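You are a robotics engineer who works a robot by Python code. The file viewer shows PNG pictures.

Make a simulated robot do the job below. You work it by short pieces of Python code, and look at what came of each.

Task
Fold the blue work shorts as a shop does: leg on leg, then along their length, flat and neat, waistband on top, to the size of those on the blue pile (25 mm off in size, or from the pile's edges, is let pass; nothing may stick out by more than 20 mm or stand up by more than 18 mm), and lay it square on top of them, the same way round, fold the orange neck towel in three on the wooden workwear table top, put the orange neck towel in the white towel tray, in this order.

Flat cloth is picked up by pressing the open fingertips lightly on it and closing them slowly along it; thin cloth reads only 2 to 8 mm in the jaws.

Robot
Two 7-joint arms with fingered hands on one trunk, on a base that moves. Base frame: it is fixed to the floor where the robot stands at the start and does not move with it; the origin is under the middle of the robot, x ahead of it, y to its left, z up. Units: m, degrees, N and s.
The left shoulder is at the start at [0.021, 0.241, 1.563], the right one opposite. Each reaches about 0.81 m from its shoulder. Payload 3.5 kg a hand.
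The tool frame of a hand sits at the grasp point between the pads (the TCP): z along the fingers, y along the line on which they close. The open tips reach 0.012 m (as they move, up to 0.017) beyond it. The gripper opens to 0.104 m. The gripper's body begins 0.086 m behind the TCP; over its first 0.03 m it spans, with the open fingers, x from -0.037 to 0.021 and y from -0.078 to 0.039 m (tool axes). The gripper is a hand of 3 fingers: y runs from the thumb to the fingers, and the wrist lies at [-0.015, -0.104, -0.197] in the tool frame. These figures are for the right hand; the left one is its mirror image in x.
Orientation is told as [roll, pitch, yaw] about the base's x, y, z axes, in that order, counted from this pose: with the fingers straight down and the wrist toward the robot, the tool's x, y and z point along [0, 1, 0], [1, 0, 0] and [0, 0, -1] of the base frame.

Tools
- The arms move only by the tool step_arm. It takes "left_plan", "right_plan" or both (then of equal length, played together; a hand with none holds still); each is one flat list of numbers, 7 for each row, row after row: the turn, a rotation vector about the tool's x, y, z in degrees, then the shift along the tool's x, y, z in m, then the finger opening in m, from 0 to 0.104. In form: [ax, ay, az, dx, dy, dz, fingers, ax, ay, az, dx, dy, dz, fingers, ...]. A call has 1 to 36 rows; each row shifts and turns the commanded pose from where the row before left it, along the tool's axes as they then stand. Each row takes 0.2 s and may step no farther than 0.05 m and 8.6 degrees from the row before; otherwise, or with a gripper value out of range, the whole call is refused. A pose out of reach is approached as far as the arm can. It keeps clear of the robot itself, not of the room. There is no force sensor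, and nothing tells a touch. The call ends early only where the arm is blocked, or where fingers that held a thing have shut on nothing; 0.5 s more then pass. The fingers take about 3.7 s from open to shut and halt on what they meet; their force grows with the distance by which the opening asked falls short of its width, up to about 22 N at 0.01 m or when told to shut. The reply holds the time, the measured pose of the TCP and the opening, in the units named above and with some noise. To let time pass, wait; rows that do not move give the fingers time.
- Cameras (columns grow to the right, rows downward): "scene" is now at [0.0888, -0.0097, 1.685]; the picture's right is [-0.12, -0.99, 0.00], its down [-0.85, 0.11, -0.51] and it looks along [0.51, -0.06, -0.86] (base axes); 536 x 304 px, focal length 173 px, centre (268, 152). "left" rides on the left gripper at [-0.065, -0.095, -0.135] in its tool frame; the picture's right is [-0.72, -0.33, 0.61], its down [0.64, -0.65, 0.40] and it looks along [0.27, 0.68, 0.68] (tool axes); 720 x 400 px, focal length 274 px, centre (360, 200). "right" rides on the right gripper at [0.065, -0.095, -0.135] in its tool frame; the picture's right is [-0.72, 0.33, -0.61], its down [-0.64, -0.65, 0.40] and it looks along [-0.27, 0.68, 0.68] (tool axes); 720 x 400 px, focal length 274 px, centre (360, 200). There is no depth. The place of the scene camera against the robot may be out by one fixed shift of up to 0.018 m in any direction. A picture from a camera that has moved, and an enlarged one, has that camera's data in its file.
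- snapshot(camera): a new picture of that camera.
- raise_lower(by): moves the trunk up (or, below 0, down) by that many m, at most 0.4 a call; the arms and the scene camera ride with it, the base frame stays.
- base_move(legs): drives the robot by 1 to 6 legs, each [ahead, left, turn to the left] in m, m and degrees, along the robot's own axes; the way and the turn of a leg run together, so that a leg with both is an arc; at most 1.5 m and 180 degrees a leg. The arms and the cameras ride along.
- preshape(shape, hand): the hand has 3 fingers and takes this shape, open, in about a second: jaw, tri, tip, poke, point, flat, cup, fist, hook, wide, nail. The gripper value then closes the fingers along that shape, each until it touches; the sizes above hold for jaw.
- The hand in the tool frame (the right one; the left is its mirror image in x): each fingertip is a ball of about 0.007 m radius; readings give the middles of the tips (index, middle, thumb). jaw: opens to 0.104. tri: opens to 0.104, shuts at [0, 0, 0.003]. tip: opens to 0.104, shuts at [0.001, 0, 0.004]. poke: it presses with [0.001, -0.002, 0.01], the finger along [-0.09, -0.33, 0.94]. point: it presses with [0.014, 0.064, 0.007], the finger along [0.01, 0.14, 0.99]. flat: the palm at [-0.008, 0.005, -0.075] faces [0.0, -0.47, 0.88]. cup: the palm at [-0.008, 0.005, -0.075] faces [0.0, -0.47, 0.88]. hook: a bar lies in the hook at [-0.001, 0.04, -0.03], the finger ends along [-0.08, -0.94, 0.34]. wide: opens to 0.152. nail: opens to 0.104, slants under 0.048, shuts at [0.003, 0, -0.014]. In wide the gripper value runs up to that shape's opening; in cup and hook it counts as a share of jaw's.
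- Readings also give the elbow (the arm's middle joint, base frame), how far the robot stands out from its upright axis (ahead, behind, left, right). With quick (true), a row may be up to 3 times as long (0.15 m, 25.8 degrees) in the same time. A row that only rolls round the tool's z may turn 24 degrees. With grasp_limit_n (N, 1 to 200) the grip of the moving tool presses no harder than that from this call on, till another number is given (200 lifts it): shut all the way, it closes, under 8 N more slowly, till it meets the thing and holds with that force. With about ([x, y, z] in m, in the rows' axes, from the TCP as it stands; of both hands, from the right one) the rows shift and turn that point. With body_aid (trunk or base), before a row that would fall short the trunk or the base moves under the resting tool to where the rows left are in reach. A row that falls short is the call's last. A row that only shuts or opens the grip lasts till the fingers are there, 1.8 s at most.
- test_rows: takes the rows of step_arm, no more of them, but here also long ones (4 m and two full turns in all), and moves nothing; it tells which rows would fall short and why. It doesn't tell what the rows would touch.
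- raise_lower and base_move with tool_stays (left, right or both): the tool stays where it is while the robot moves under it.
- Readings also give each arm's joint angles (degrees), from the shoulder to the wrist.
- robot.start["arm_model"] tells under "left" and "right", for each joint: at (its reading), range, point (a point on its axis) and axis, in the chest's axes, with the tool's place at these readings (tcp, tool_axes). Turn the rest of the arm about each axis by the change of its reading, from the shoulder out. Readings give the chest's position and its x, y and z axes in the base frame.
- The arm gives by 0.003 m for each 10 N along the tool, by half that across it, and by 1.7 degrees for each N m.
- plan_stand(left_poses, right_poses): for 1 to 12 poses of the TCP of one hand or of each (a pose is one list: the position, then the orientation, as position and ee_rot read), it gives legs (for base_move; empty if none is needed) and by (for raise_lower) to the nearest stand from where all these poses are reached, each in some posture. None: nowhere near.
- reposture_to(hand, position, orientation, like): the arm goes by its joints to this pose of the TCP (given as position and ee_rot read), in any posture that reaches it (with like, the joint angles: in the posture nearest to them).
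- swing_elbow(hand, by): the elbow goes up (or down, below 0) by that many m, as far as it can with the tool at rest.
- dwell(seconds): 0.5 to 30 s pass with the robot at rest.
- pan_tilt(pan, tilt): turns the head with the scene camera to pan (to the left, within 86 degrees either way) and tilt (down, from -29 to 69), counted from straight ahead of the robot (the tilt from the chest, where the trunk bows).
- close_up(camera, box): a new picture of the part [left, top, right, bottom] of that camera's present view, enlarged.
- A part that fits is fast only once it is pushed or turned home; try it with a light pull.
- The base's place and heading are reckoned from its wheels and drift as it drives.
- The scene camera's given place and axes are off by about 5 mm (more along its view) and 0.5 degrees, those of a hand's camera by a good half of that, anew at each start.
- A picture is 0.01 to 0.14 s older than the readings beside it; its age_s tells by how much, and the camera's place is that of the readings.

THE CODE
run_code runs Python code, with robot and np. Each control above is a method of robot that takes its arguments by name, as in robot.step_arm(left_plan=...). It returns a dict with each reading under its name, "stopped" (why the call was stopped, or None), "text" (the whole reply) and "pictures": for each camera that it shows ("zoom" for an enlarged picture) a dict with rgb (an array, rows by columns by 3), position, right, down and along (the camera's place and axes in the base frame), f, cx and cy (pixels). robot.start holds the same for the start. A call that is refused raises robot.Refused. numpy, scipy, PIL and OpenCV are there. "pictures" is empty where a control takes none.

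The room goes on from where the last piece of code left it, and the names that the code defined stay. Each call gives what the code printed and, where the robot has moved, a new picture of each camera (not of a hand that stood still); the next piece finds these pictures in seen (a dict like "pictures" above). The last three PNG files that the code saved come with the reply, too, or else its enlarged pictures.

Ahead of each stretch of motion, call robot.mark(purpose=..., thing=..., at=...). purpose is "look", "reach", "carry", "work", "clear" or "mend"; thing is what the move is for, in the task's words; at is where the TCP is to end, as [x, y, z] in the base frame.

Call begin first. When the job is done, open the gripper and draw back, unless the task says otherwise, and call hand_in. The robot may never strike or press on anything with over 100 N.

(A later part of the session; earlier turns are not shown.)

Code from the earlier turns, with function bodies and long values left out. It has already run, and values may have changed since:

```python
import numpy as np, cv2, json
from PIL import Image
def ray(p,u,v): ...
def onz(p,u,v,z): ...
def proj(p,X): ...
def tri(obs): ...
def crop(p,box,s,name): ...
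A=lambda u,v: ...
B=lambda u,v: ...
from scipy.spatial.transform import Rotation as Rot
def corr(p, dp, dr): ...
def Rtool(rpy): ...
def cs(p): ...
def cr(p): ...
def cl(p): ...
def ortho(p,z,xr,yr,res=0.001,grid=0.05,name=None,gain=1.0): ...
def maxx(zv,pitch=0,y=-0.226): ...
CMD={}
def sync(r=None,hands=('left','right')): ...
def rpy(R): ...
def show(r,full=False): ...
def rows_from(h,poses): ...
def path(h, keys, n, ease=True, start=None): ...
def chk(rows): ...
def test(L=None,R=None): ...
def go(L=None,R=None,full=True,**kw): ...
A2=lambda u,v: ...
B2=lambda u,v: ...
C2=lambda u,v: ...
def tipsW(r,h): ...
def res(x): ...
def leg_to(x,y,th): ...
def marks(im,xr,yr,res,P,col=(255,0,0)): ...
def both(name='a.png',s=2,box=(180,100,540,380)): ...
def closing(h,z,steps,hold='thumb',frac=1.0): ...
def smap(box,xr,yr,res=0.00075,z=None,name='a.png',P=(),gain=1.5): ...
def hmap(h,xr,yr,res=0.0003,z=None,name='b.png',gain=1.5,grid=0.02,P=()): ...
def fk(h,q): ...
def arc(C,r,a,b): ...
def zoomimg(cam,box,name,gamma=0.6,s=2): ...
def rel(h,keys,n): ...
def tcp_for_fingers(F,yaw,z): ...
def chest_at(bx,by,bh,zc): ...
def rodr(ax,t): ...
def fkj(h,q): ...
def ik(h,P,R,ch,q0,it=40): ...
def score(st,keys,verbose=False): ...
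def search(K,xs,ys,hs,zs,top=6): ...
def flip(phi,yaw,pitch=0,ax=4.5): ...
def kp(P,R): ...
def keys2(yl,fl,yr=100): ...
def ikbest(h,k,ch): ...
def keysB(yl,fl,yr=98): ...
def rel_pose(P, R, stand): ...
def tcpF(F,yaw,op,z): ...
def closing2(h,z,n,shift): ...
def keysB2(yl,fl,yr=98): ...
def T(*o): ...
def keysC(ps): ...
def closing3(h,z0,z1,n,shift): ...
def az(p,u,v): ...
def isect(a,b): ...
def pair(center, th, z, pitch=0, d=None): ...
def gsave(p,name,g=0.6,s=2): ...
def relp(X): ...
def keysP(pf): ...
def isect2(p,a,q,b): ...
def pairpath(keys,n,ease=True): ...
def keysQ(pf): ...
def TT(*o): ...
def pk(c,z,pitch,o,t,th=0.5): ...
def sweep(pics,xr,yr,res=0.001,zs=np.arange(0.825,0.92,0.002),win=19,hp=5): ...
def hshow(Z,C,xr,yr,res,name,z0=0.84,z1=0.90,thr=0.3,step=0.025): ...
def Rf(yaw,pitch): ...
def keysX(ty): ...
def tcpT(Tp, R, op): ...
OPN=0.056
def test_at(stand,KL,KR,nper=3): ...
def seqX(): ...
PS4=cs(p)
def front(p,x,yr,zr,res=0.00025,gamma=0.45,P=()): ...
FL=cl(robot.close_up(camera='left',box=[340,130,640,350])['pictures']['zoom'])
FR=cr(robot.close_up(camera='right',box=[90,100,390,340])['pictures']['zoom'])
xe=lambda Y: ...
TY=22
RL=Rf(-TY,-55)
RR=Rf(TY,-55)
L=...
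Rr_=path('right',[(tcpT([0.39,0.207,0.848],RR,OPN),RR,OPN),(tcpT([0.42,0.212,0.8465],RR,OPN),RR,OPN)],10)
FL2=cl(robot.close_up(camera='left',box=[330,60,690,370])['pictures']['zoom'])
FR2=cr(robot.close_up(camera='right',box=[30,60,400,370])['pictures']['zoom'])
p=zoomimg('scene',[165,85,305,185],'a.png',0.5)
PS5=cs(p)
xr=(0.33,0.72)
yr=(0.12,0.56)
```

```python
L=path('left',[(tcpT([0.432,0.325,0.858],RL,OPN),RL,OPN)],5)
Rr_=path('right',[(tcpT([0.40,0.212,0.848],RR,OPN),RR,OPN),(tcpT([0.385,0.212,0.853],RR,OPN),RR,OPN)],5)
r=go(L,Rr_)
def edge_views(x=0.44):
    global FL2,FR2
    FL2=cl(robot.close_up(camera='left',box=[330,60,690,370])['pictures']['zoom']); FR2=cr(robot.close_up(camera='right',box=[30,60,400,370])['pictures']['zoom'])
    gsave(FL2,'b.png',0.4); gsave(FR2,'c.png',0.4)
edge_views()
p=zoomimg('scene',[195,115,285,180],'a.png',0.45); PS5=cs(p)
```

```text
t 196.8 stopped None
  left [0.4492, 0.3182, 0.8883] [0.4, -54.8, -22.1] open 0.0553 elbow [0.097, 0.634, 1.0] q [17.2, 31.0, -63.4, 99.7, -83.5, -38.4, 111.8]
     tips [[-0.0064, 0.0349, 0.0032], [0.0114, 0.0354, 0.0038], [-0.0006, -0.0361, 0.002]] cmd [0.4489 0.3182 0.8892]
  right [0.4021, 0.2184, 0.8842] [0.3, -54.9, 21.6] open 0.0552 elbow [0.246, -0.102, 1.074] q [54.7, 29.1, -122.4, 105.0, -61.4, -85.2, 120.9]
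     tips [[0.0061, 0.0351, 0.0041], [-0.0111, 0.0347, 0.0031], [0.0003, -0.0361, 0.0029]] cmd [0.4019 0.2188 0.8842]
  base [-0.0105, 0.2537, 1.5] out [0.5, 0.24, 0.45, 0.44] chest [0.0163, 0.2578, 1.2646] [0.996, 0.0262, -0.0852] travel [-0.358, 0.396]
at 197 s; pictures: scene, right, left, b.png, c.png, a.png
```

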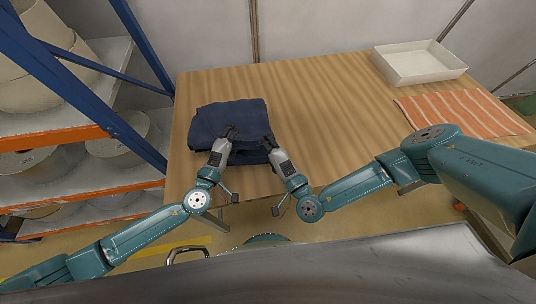

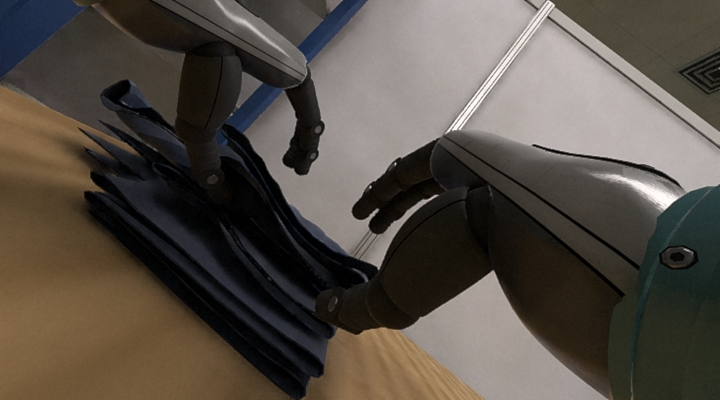

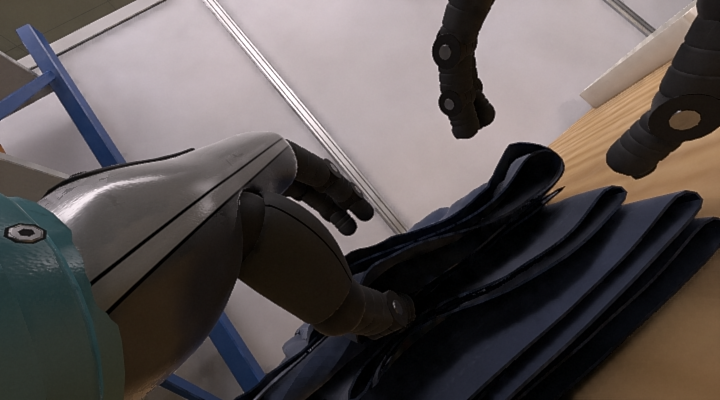

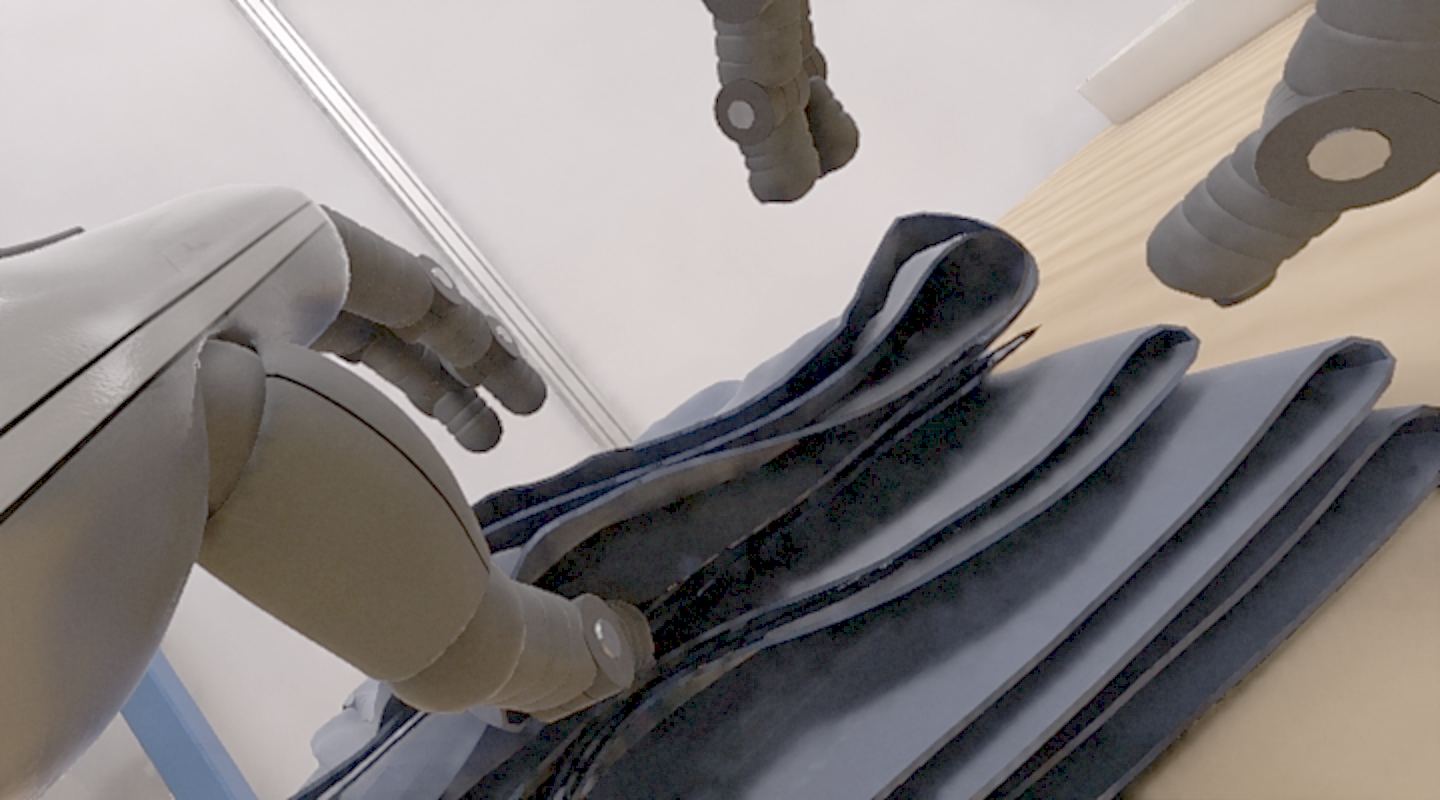

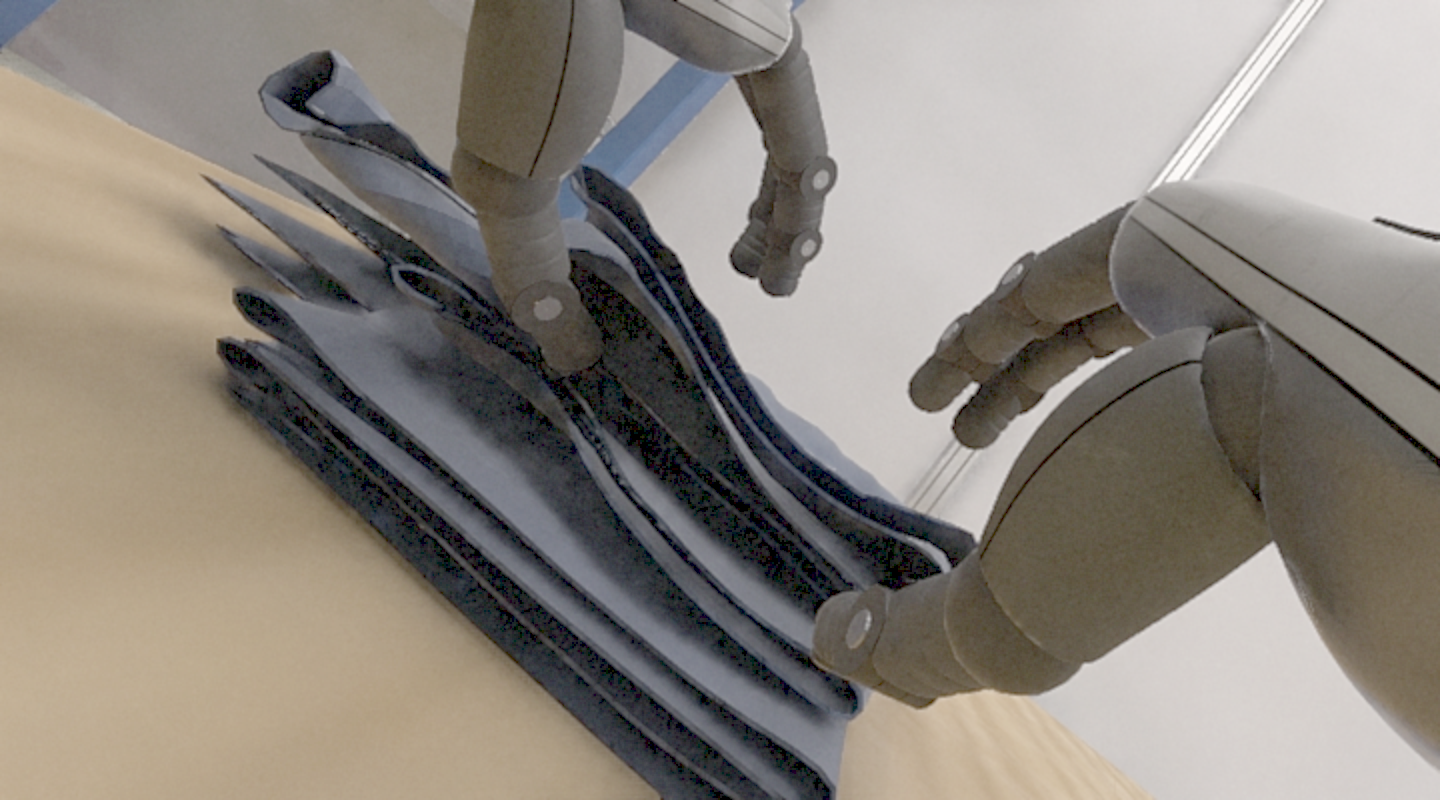

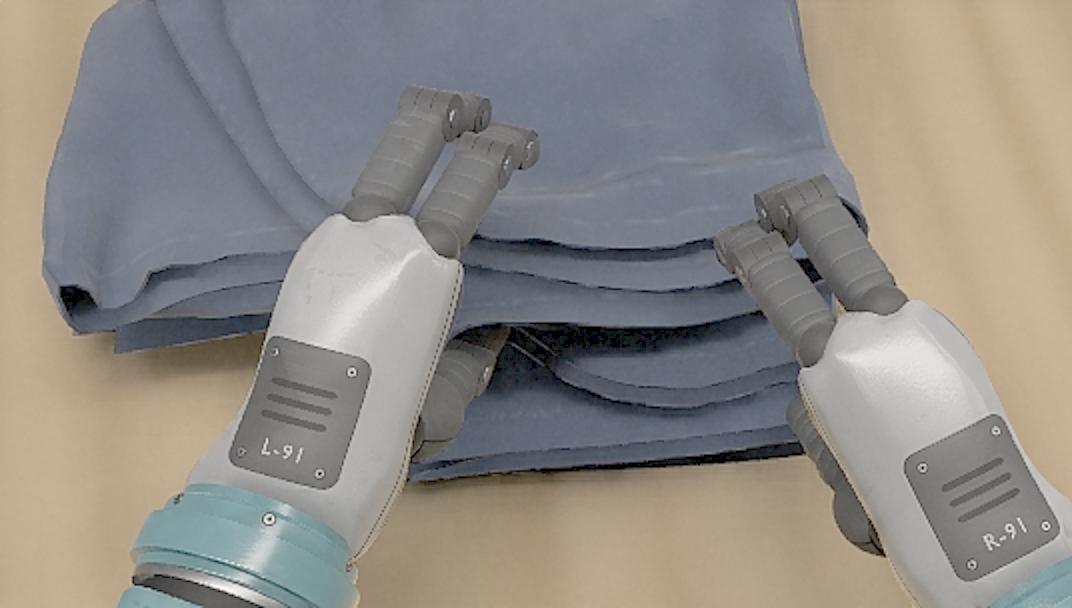

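```python
Tl=np.array([0.432,0.325,0.859])
ops=list(np.linspace(OPN,0.0,11)[1:])
L=[(tcpT(Tl,RL,max(o,0.006)),RL,o) for o in ops]; L+=[L[-1]]*2
r=go(L,None)
edge_views()
p=zoomimg('scene',[195,115,285,180],'a.png',0.45); PS5=cs(p)
```

```text
t 199.7 stopped None
  left [0.4369, 0.3232, 0.8697] [0.4, -54.9, -22.1] open 0.0042 elbow [0.09, 0.635, 0.999] q [15.9, 31.3, -64.8, 97.2, -88.9, -40.2, 117.3]
     tips [[-0.012, 0.0045, 0.0031], [0.0111, 0.008, 0.0031], [0.0, -0.0101, 0.0014]] cmd [0.4356 0.3236 0.8697]
  right [0.4022, 0.2183, 0.884] [0.3, -54.9, 21.6] open 0.0552 elbow [0.246, -0.102, 1.074] q [54.7, 29.1, -122.4, 104.9, -61.4, -85.2, 120.9]
     tips [[0.0061, 0.0351, 0.0041], [-0.0111, 0.0347, 0.0031], [0.0003, -0.0361, 0.0029]] cmd [0.4019 0.2188 0.8842]
  base [-0.0105, 0.2537, 1.5] out [0.48, 0.24, 0.45, 0.44] chest [0.0164, 0.2577, 1.2646] [0.996, 0.0263, -0.0853] travel [-0.358, 0.396]
at 200 s; pictures: scene, left, b.png, c.png, a.png
```

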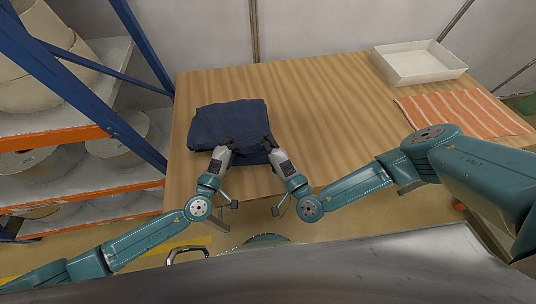

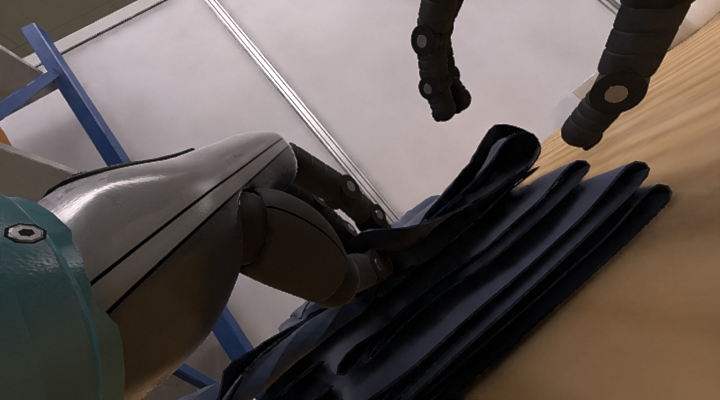

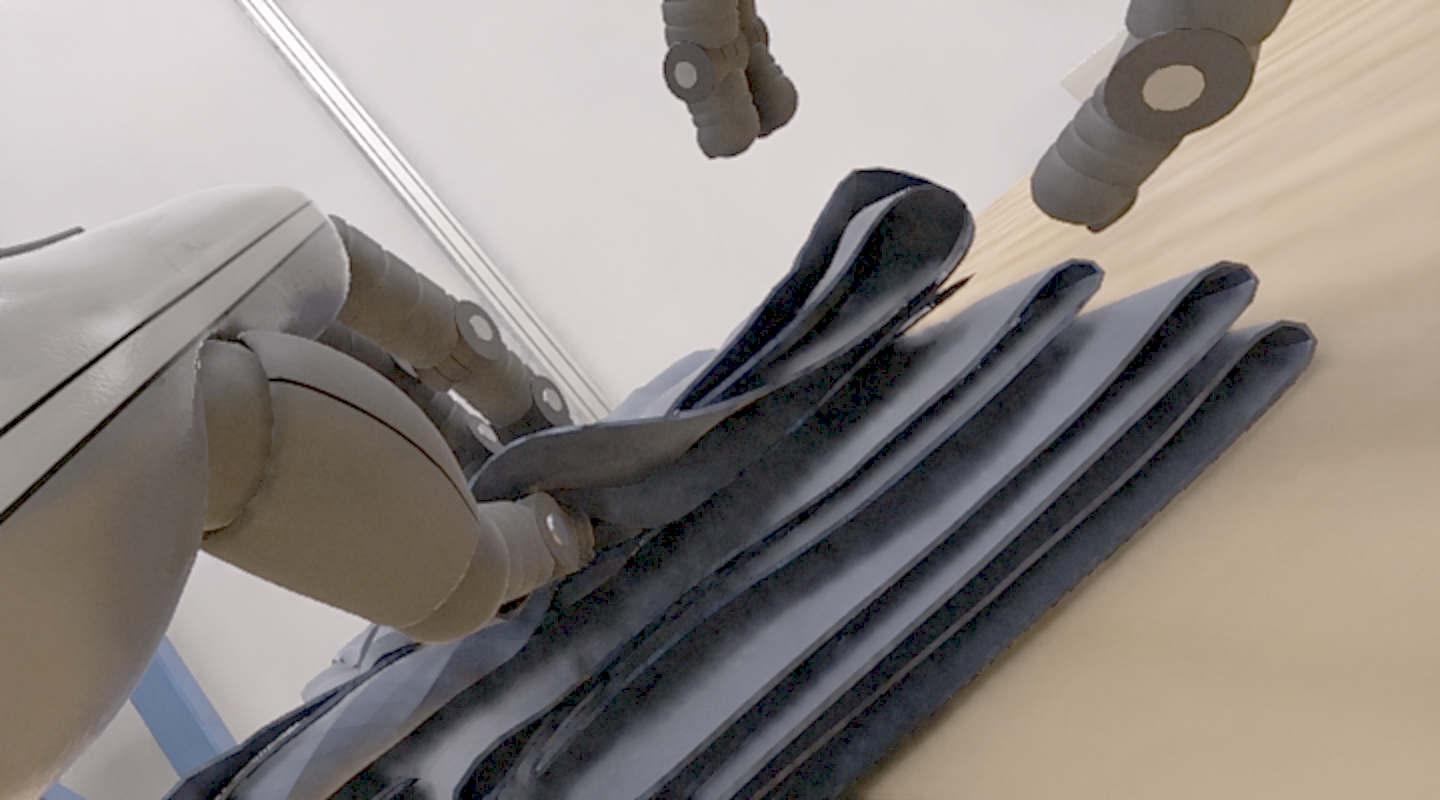

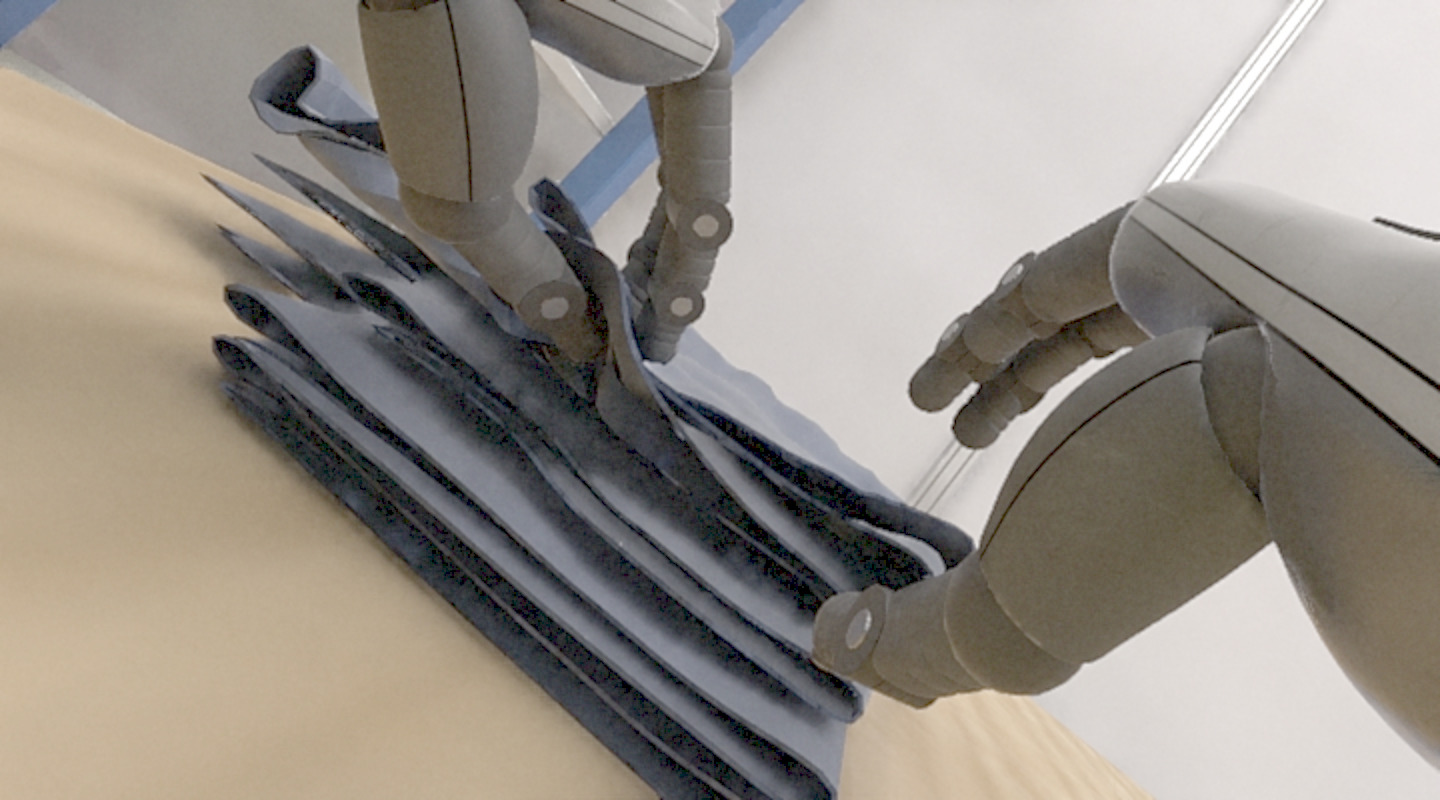

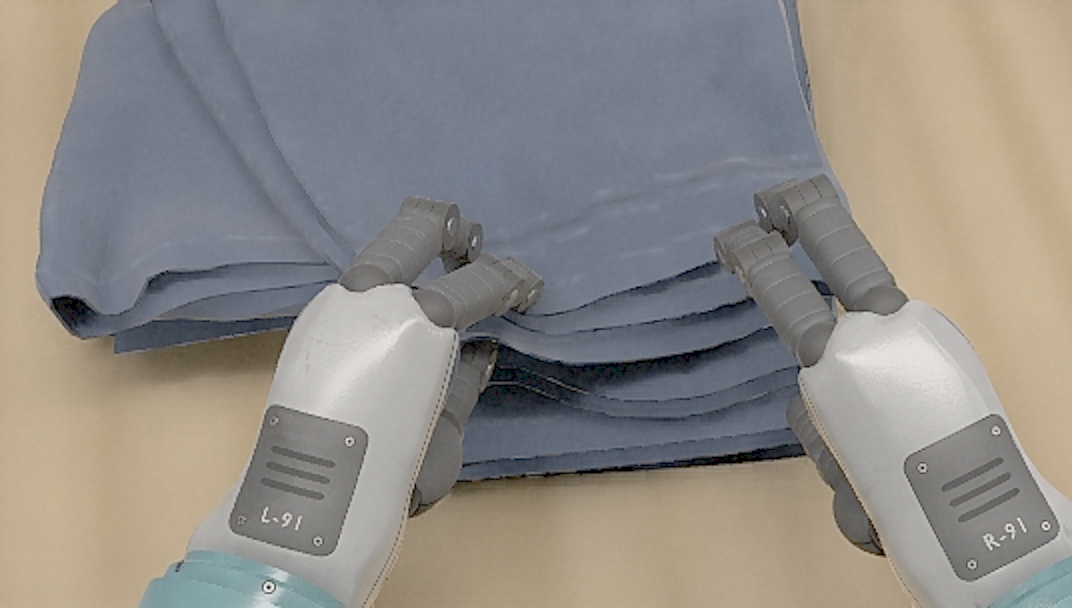

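```python
RL2=Rot.from_euler('x',-10,degrees=True).as_matrix()@Rf(-TY,-52)
L=path('left',[((0.446,0.326,0.935),RL2,0.0)],7)
test(L,None)
r=go(L,None)
edge_views()
p=zoomimg('scene',[165,85,305,185],'a.png',0.45); PS5=cs(p)
```

```text
L (7, np.float64(1.74), np.float64(0.0123))
every row is in reach
left fingertips at the last pose, as now bent (base frame): [[0.446, 0.312, 0.938], [0.458, 0.333, 0.937], [0.443, 0.326, 0.926]]
t 202.1 stopped None
  left [0.4471, 0.3256, 0.9346] [-16.1, -54.8, -9.0] open 0.0011 elbow [0.091, 0.652, 1.009] q [16.1, 34.8, -59.5, 109.1, -75.5, -36.8, 112.7]
     tips [[-0.0093, 0.005, 0.0035], [0.0111, 0.0077, 0.0041], [0.0016, -0.0091, 0.0018]] cmd [0.446 0.326 0.935]
  right [0.4023, 0.2183, 0.884] [0.3, -54.9, 21.6] open 0.0552 elbow [0.246, -0.102, 1.074] q [54.7, 29.1, -122.4, 104.9, -61.4, -85.2, 120.9]
     tips [[0.0061, 0.0351, 0.0041], [-0.0111, 0.0347, 0.0031], [0.0003, -0.0361, 0.0029]] cmd [0.4019 0.2188 0.8842]
  base [-0.0105, 0.2537, 1.5] out [0.49, 0.24, 0.46, 0.44] chest [0.0165, 0.2577, 1.2646] [0.996, 0.0263, -0.0853] travel [-0.358, 0.396]
at 202 s; pictures: scene, left, b.png, c.png, a.png
```

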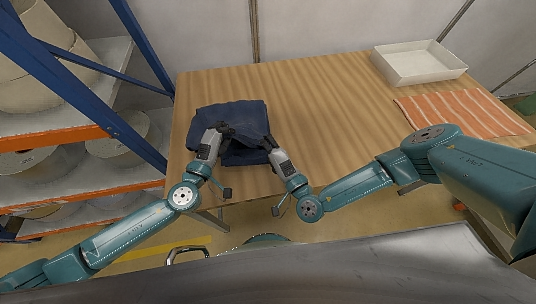

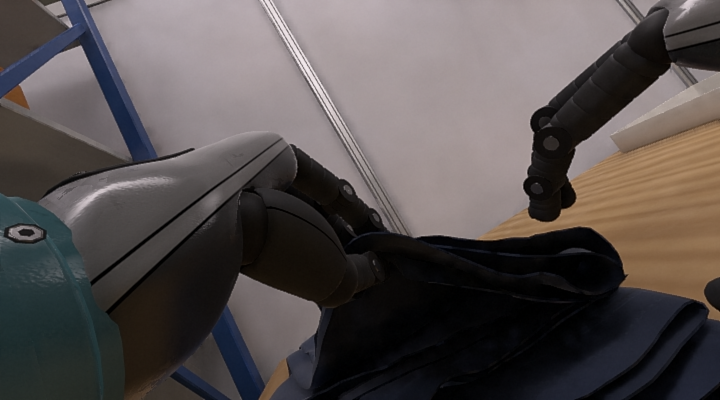

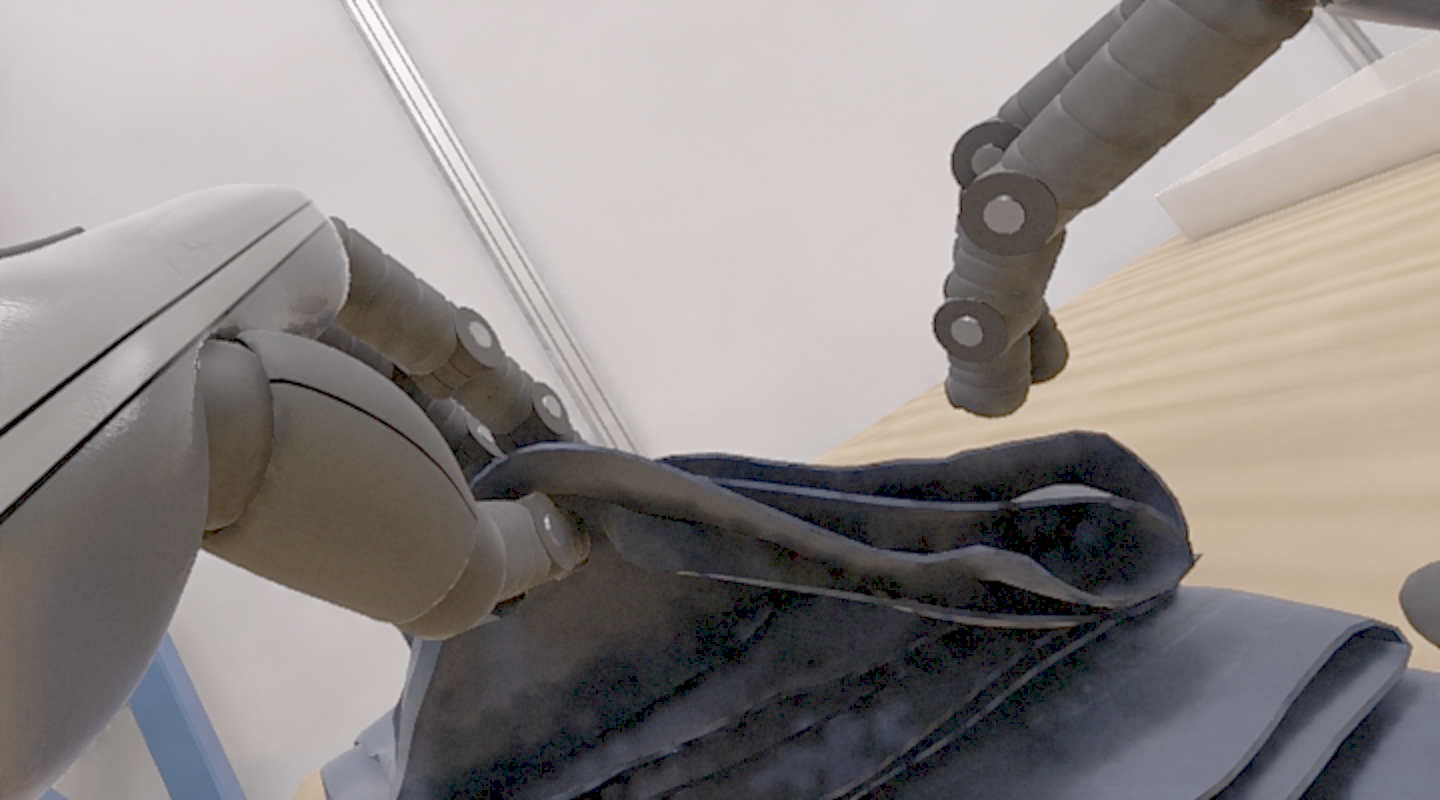

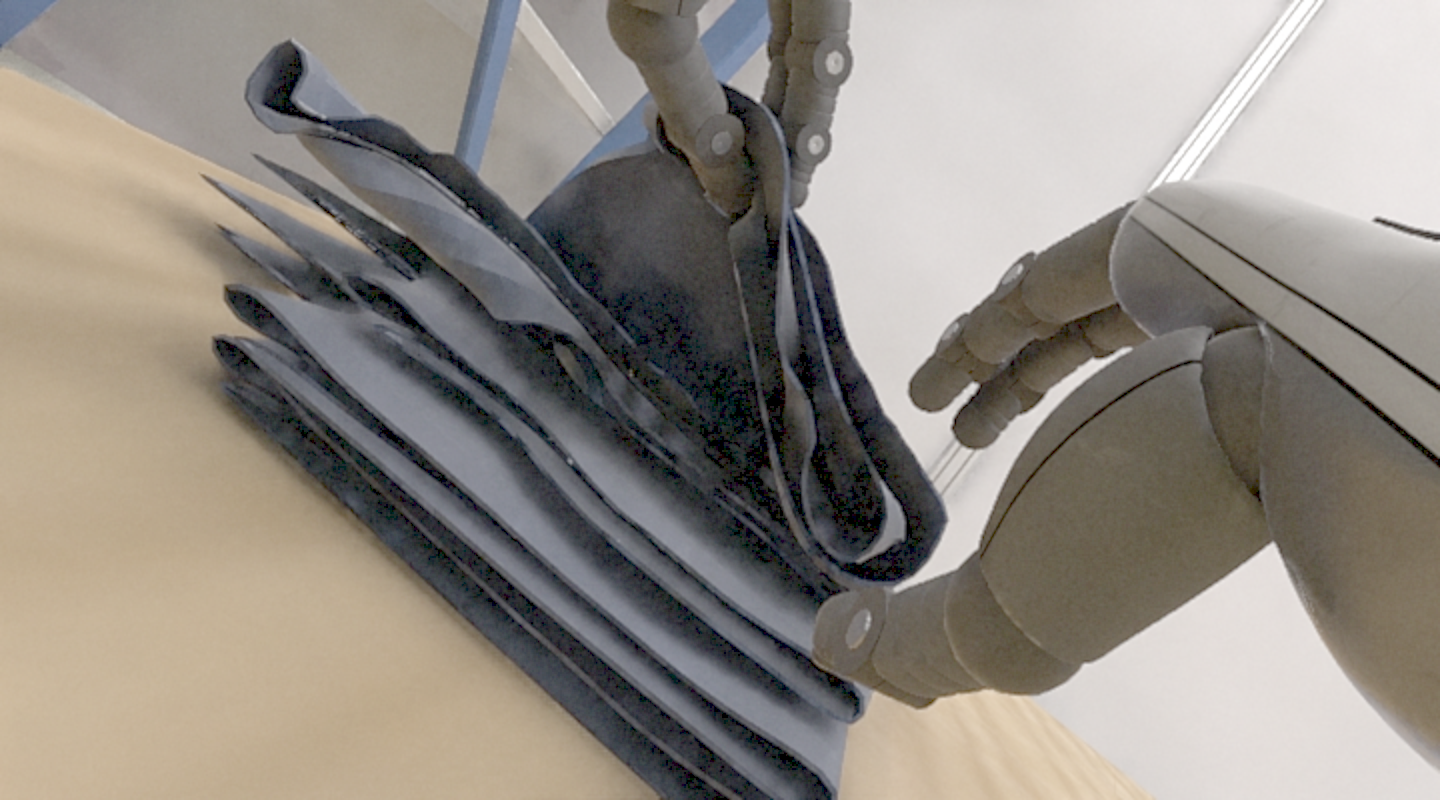

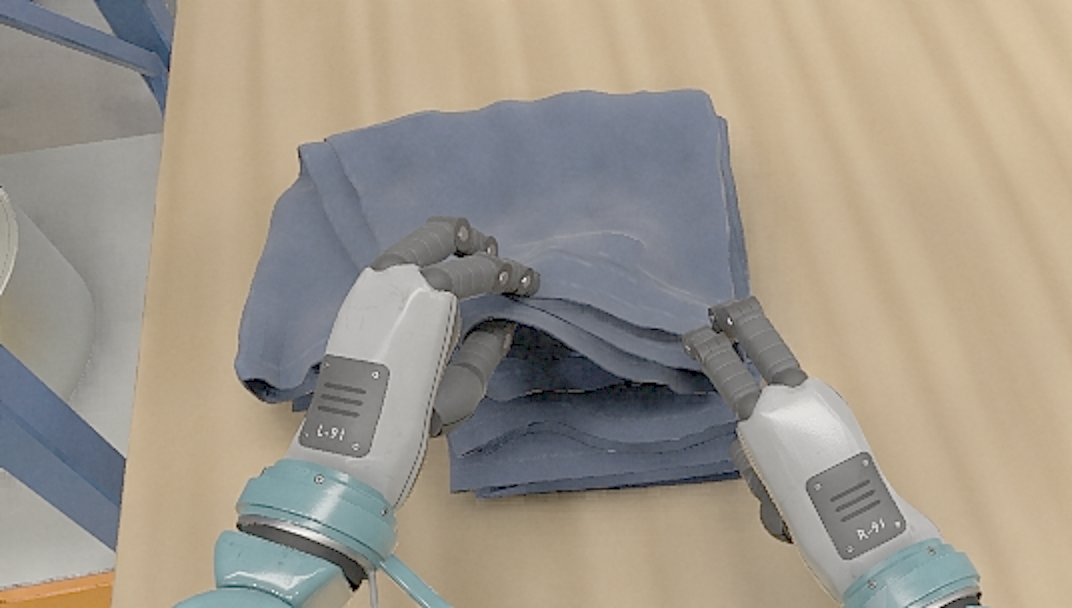

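```python
def curve3(pA,ptsA,pB,ptsB):
    # match points of a curve in A to a polyline in B by epipolar distance
    B=np.array(ptsB,float); t=np.linspace(0,len(B)-1,300); Bs=np.c_[np.interp(t,range(len(B)),B[:,0]),np.interp(t,range(len(B)),B[:,1])]
    for a in ptsA:
        c=[]
        for b in Bs:
            X,e=tri([(pA,a[0]/2,a[1]/2),(pB,b[0]/2,b[1]/2)]); c.append((np.linalg.norm(e),X))
        e,X=min(c,key=lambda v:v[0]); print(a,X.round(4),round(e,1))
print('D'); curve3(FR2,[(742,290),(762,400),(780,480),(805,545)],FL2,[(620,555),(690,575),(800,592),(900,610),(1000,626),(1080,624),(1130,608),(1180,585)])
print('A'); curve3(FR2,[(828,265),(855,370),(900,440),(946,515)],FL2,[(670,457),(730,455),(850,468),(950,460),(1020,440),(1100,433),(1150,470),(1185,525)])
print('hem'); curve3(FR2,[(720,503),(780,550),(815,585)],FL2,[(850,798),(930,760),(1010,690),(1080,640),(1130,615),(1200,556)])
Image.fromarray(np.vstack([front(FL2,0.445,(0.15,0.41),(0.82,0.96),0.0003),front(FR2,0.445,(0.15,0.41),(0.82,0.96),0.0003)])).save('a.png')
```

```text
D
(742, 290) [0.455  0.3056 0.902 ] 0.0
(762, 400) [0.4514 0.2753 0.8778] 0.0
(780, 480) [0.4627 0.2562 0.861 ] 0.0
(805, 545) [0.5239 0.2413 0.8417] 0.0
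A
(828, 265) [0.3754 0.264  0.9113] 0.1
(855, 370) [0.3803 0.2453 0.8971] 0.1
(900, 440) [0.6717 0.247  0.9074] 0.0
(946, 515) [0.4348 0.2075 0.885 ] 0.5
hem
(720, 503) [0.4366 0.2615 0.8476] 0.0
(780, 550) [0.4384 0.2393 0.8479] 0.1
(815, 585) [0.4397 0.2251 0.8463] 0.1
at 202 s; pictures: a.png
```

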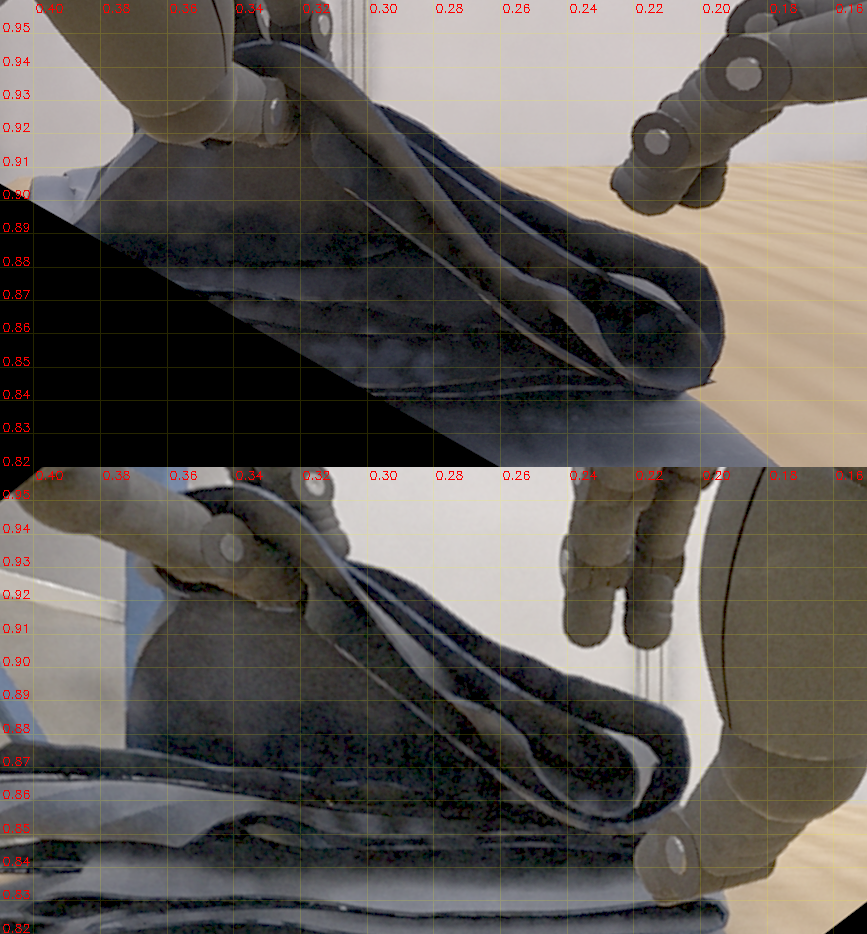

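```python
RL2=Rot.from_euler('x',-15,degrees=True).as_matrix()@Rf(-TY,-50)
L=path('left',[((0.482,0.33,0.985),RL2,0.0)],7)
RR2=Rot.from_euler('x',12,degrees=True).as_matrix()@Rf(TY,-55)
Rr_=path('right',[((0.405,0.222,0.91),RR2,0.066)],7)
test(L,Rr_)
r=go(L,Rr_)
FL2=cl(robot.snapshot(camera='left')['pictures']['left']); FR2=cr(robot.snapshot(camera='right')['pictures']['right']); gsave(FL2,'b.png',0.4); gsave(FR2,'c.png',0.4)
p=zoomimg('scene',[165,85,305,185],'a.png',0.45); PS5=cs(p)
```

```text
L (7, np.float64(0.87), np.float64(0.0115))
R (7, np.float64(2.24), np.float64(0.0049))
every row is in reach
left fingertips at the last pose, as now bent (base frame): [[0.485, 0.32, 0.989], [0.494, 0.337, 0.986], [0.479, 0.331, 0.976]]
right fingertips at the last pose, as now bent (base frame): [[0.425, 0.23, 0.938], [0.431, 0.215, 0.935], [0.388, 0.221, 0.878]]
t 204.1 stopped None
  left [0.4836, 0.3296, 0.9848] [-23.8, -53.5, -3.2] open 0.0011 elbow [0.122, 0.66, 1.023] q [23.4, 36.2, -57.3, 112.8, -58.5, -35.2, 105.9]
     tips [[-0.0093, 0.005, 0.0035], [0.0111, 0.0077, 0.0041], [0.0016, -0.0091, 0.0018]] cmd [0.482 0.33  0.985]
  right [0.4056, 0.2212, 0.9097] [21.3, -57.7, 4.1] open 0.0655 elbow [0.245, -0.107, 1.074] q [54.7, 30.1, -121.0, 105.9, -65.1, -86.9, 131.4]
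     tips [[0.0055, 0.0397, 0.0046], [-0.0109, 0.0407, 0.004], [-0.0001, -0.0413, 0.0039]] cmd [0.405 0.222 0.91 ]
  base [-0.0105, 0.2537, 1.5] out [0.53, 0.24, 0.47, 0.44] chest [0.0167, 0.2577, 1.2638] [0.996, 0.0263, -0.0858] travel [-0.358, 0.396]
at 204 s; pictures: scene, right, left, b.png, c.png, a.png
```

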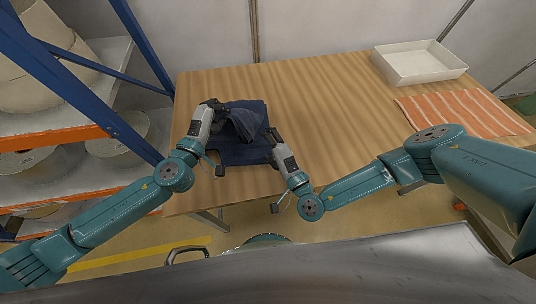

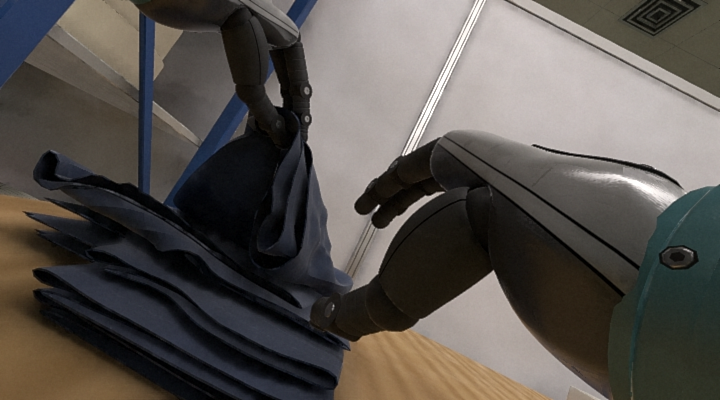

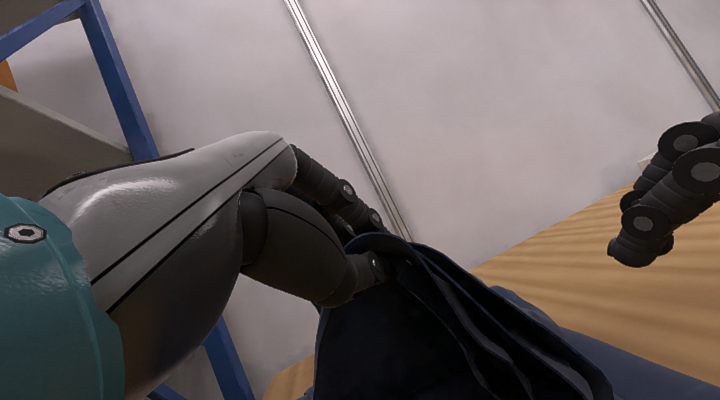

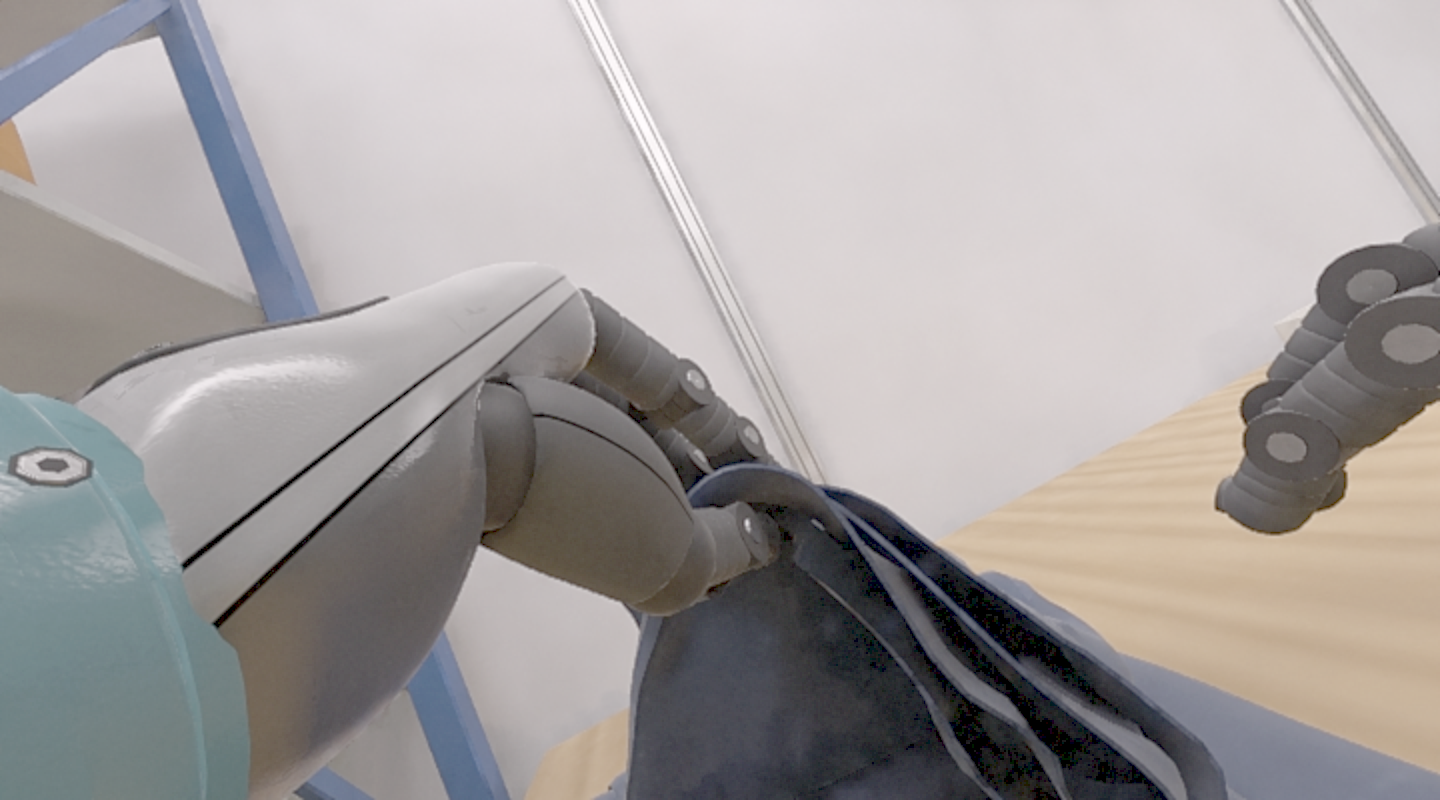

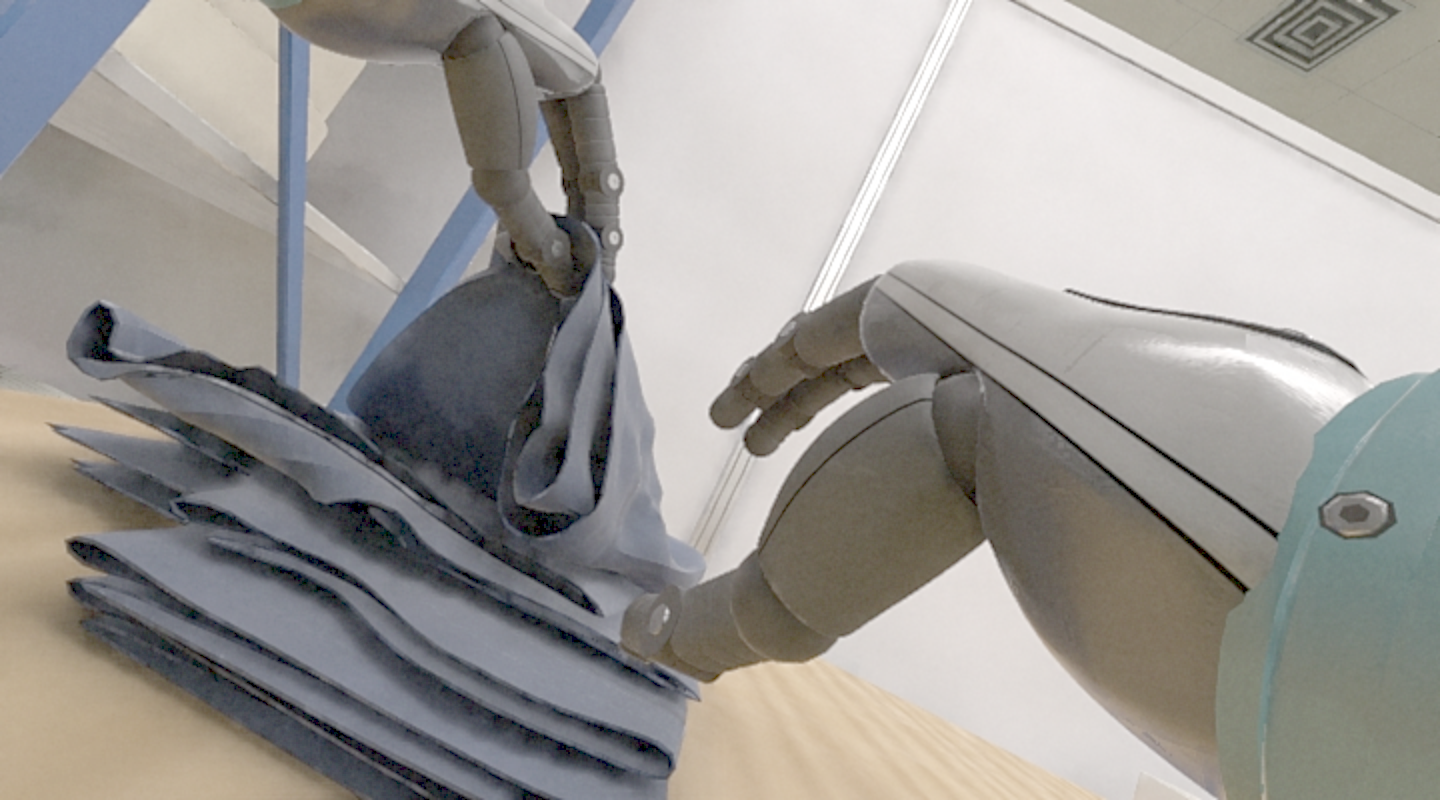

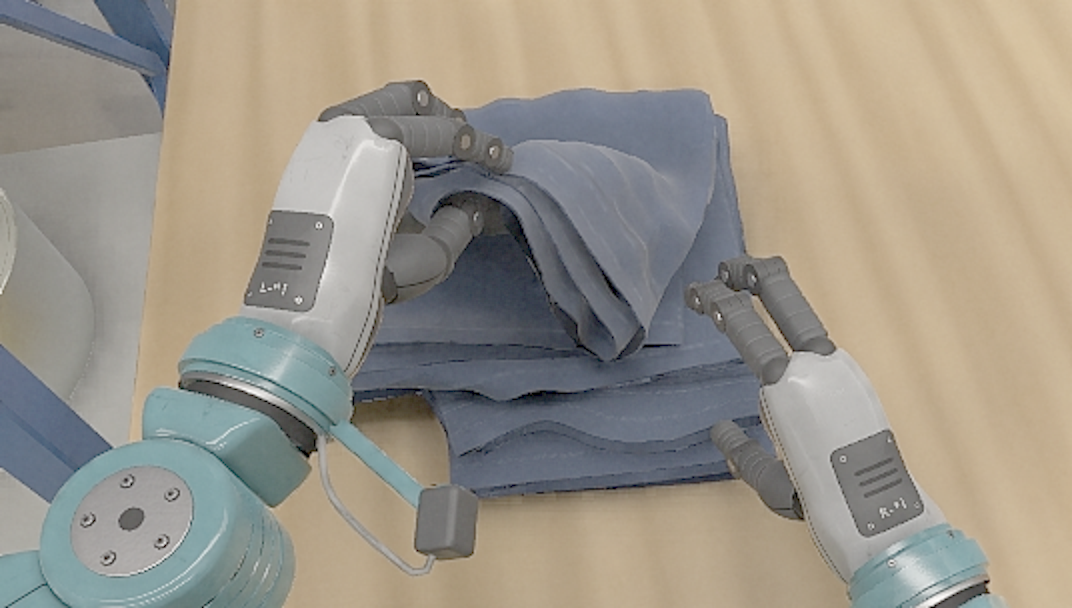

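```python
print('D'); curve3(FR2,[(548,345),(528,390),(510,430),(498,490),(510,525)],PS5,[(510,232),(528,255),(550,300),(565,325),(582,348),(610,360)])
print('A'); curve3(FR2,[(622,325),(612,400),(606,460),(594,508)],PS5,[(520,170),(560,200),(600,255),(625,295),(645,330),(640,348)])
print('bottom',TT((FR2,535,537),(PS5,620,358)))
print('hem inner top',TT((FR2,598,610),(PS5,683,344)))
print('hem inner low',TT((FR2,698,697),(PS5,757,365)))
print('hem outer',TT((FR2,100,378),(PS5,270,403)), onz(PS5,270/2,403/2,0.85))
for h in ('left','right'):
    P,R,o=CMD[h]; s=1 if h=='right' else -1
    print(h,'cam',(P+R@[0.065*s,-0.095,-0.135]).round(3),'wrist',(P+R@[-0.015*s,-0.104,-0.197]).round(3),'y',R[:,1].round(2),'z',R[:,2].round(2))
xr=(0.33,0.72); yr=(0.12,0.56)
Image.fromarray(ortho(PS5,0.85,xr,yr,0.0005,0.05,None,1.8)).save('b.png')
```

```text
D
(548, 345) [0.4754 0.321  0.9427] 0.0
(528, 390) [0.4973 0.3271 0.9211] 0.1
(510, 430) [0.5158 0.3316 0.8993] 0.6
(498, 490) [0.4617 0.303  0.8767] 0.0
(510, 525) [0.4462 0.2866 0.8692] 0.1
A
(622, 325) [0.4781 0.2956 0.9673] 0.0
(612, 400) [0.4749 0.2819 0.9327] 0.0
(606, 460) [0.4608 0.2685 0.9074] 0.0
(594, 508) [0.459  0.2632 0.8878] 0.0
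bottom ([0.4424, 0.2748, 0.8701], [[0.2, 0.1], [-0.1, 0.0]])
hem inner top ([0.4587, 0.2406, 0.8539], [[2.6, 1.0], [-1.8, 0.4]])
hem inner low ([0.4446, 0.1954, 0.8463], [[-1.0, -0.5], [0.7, -0.0]])
hem outer ([0.4548, 0.4774, 0.8437], [[-8.5, -1.6], [2.8, -3.3]]) [0.44648575 0.47719013 0.85      ]
left cam [0.305 0.335 0.998] wrist [0.286 0.434 1.006] y [ 0.6  -0.03  0.8 ] z [ 0.71 -0.44 -0.55]
right cam [0.228 0.221 0.909] wrist [0.206 0.122 0.917] y [0.53 0.04 0.85] z [ 0.76  0.42 -0.5 ]
at 204 s; pictures: b.png
```

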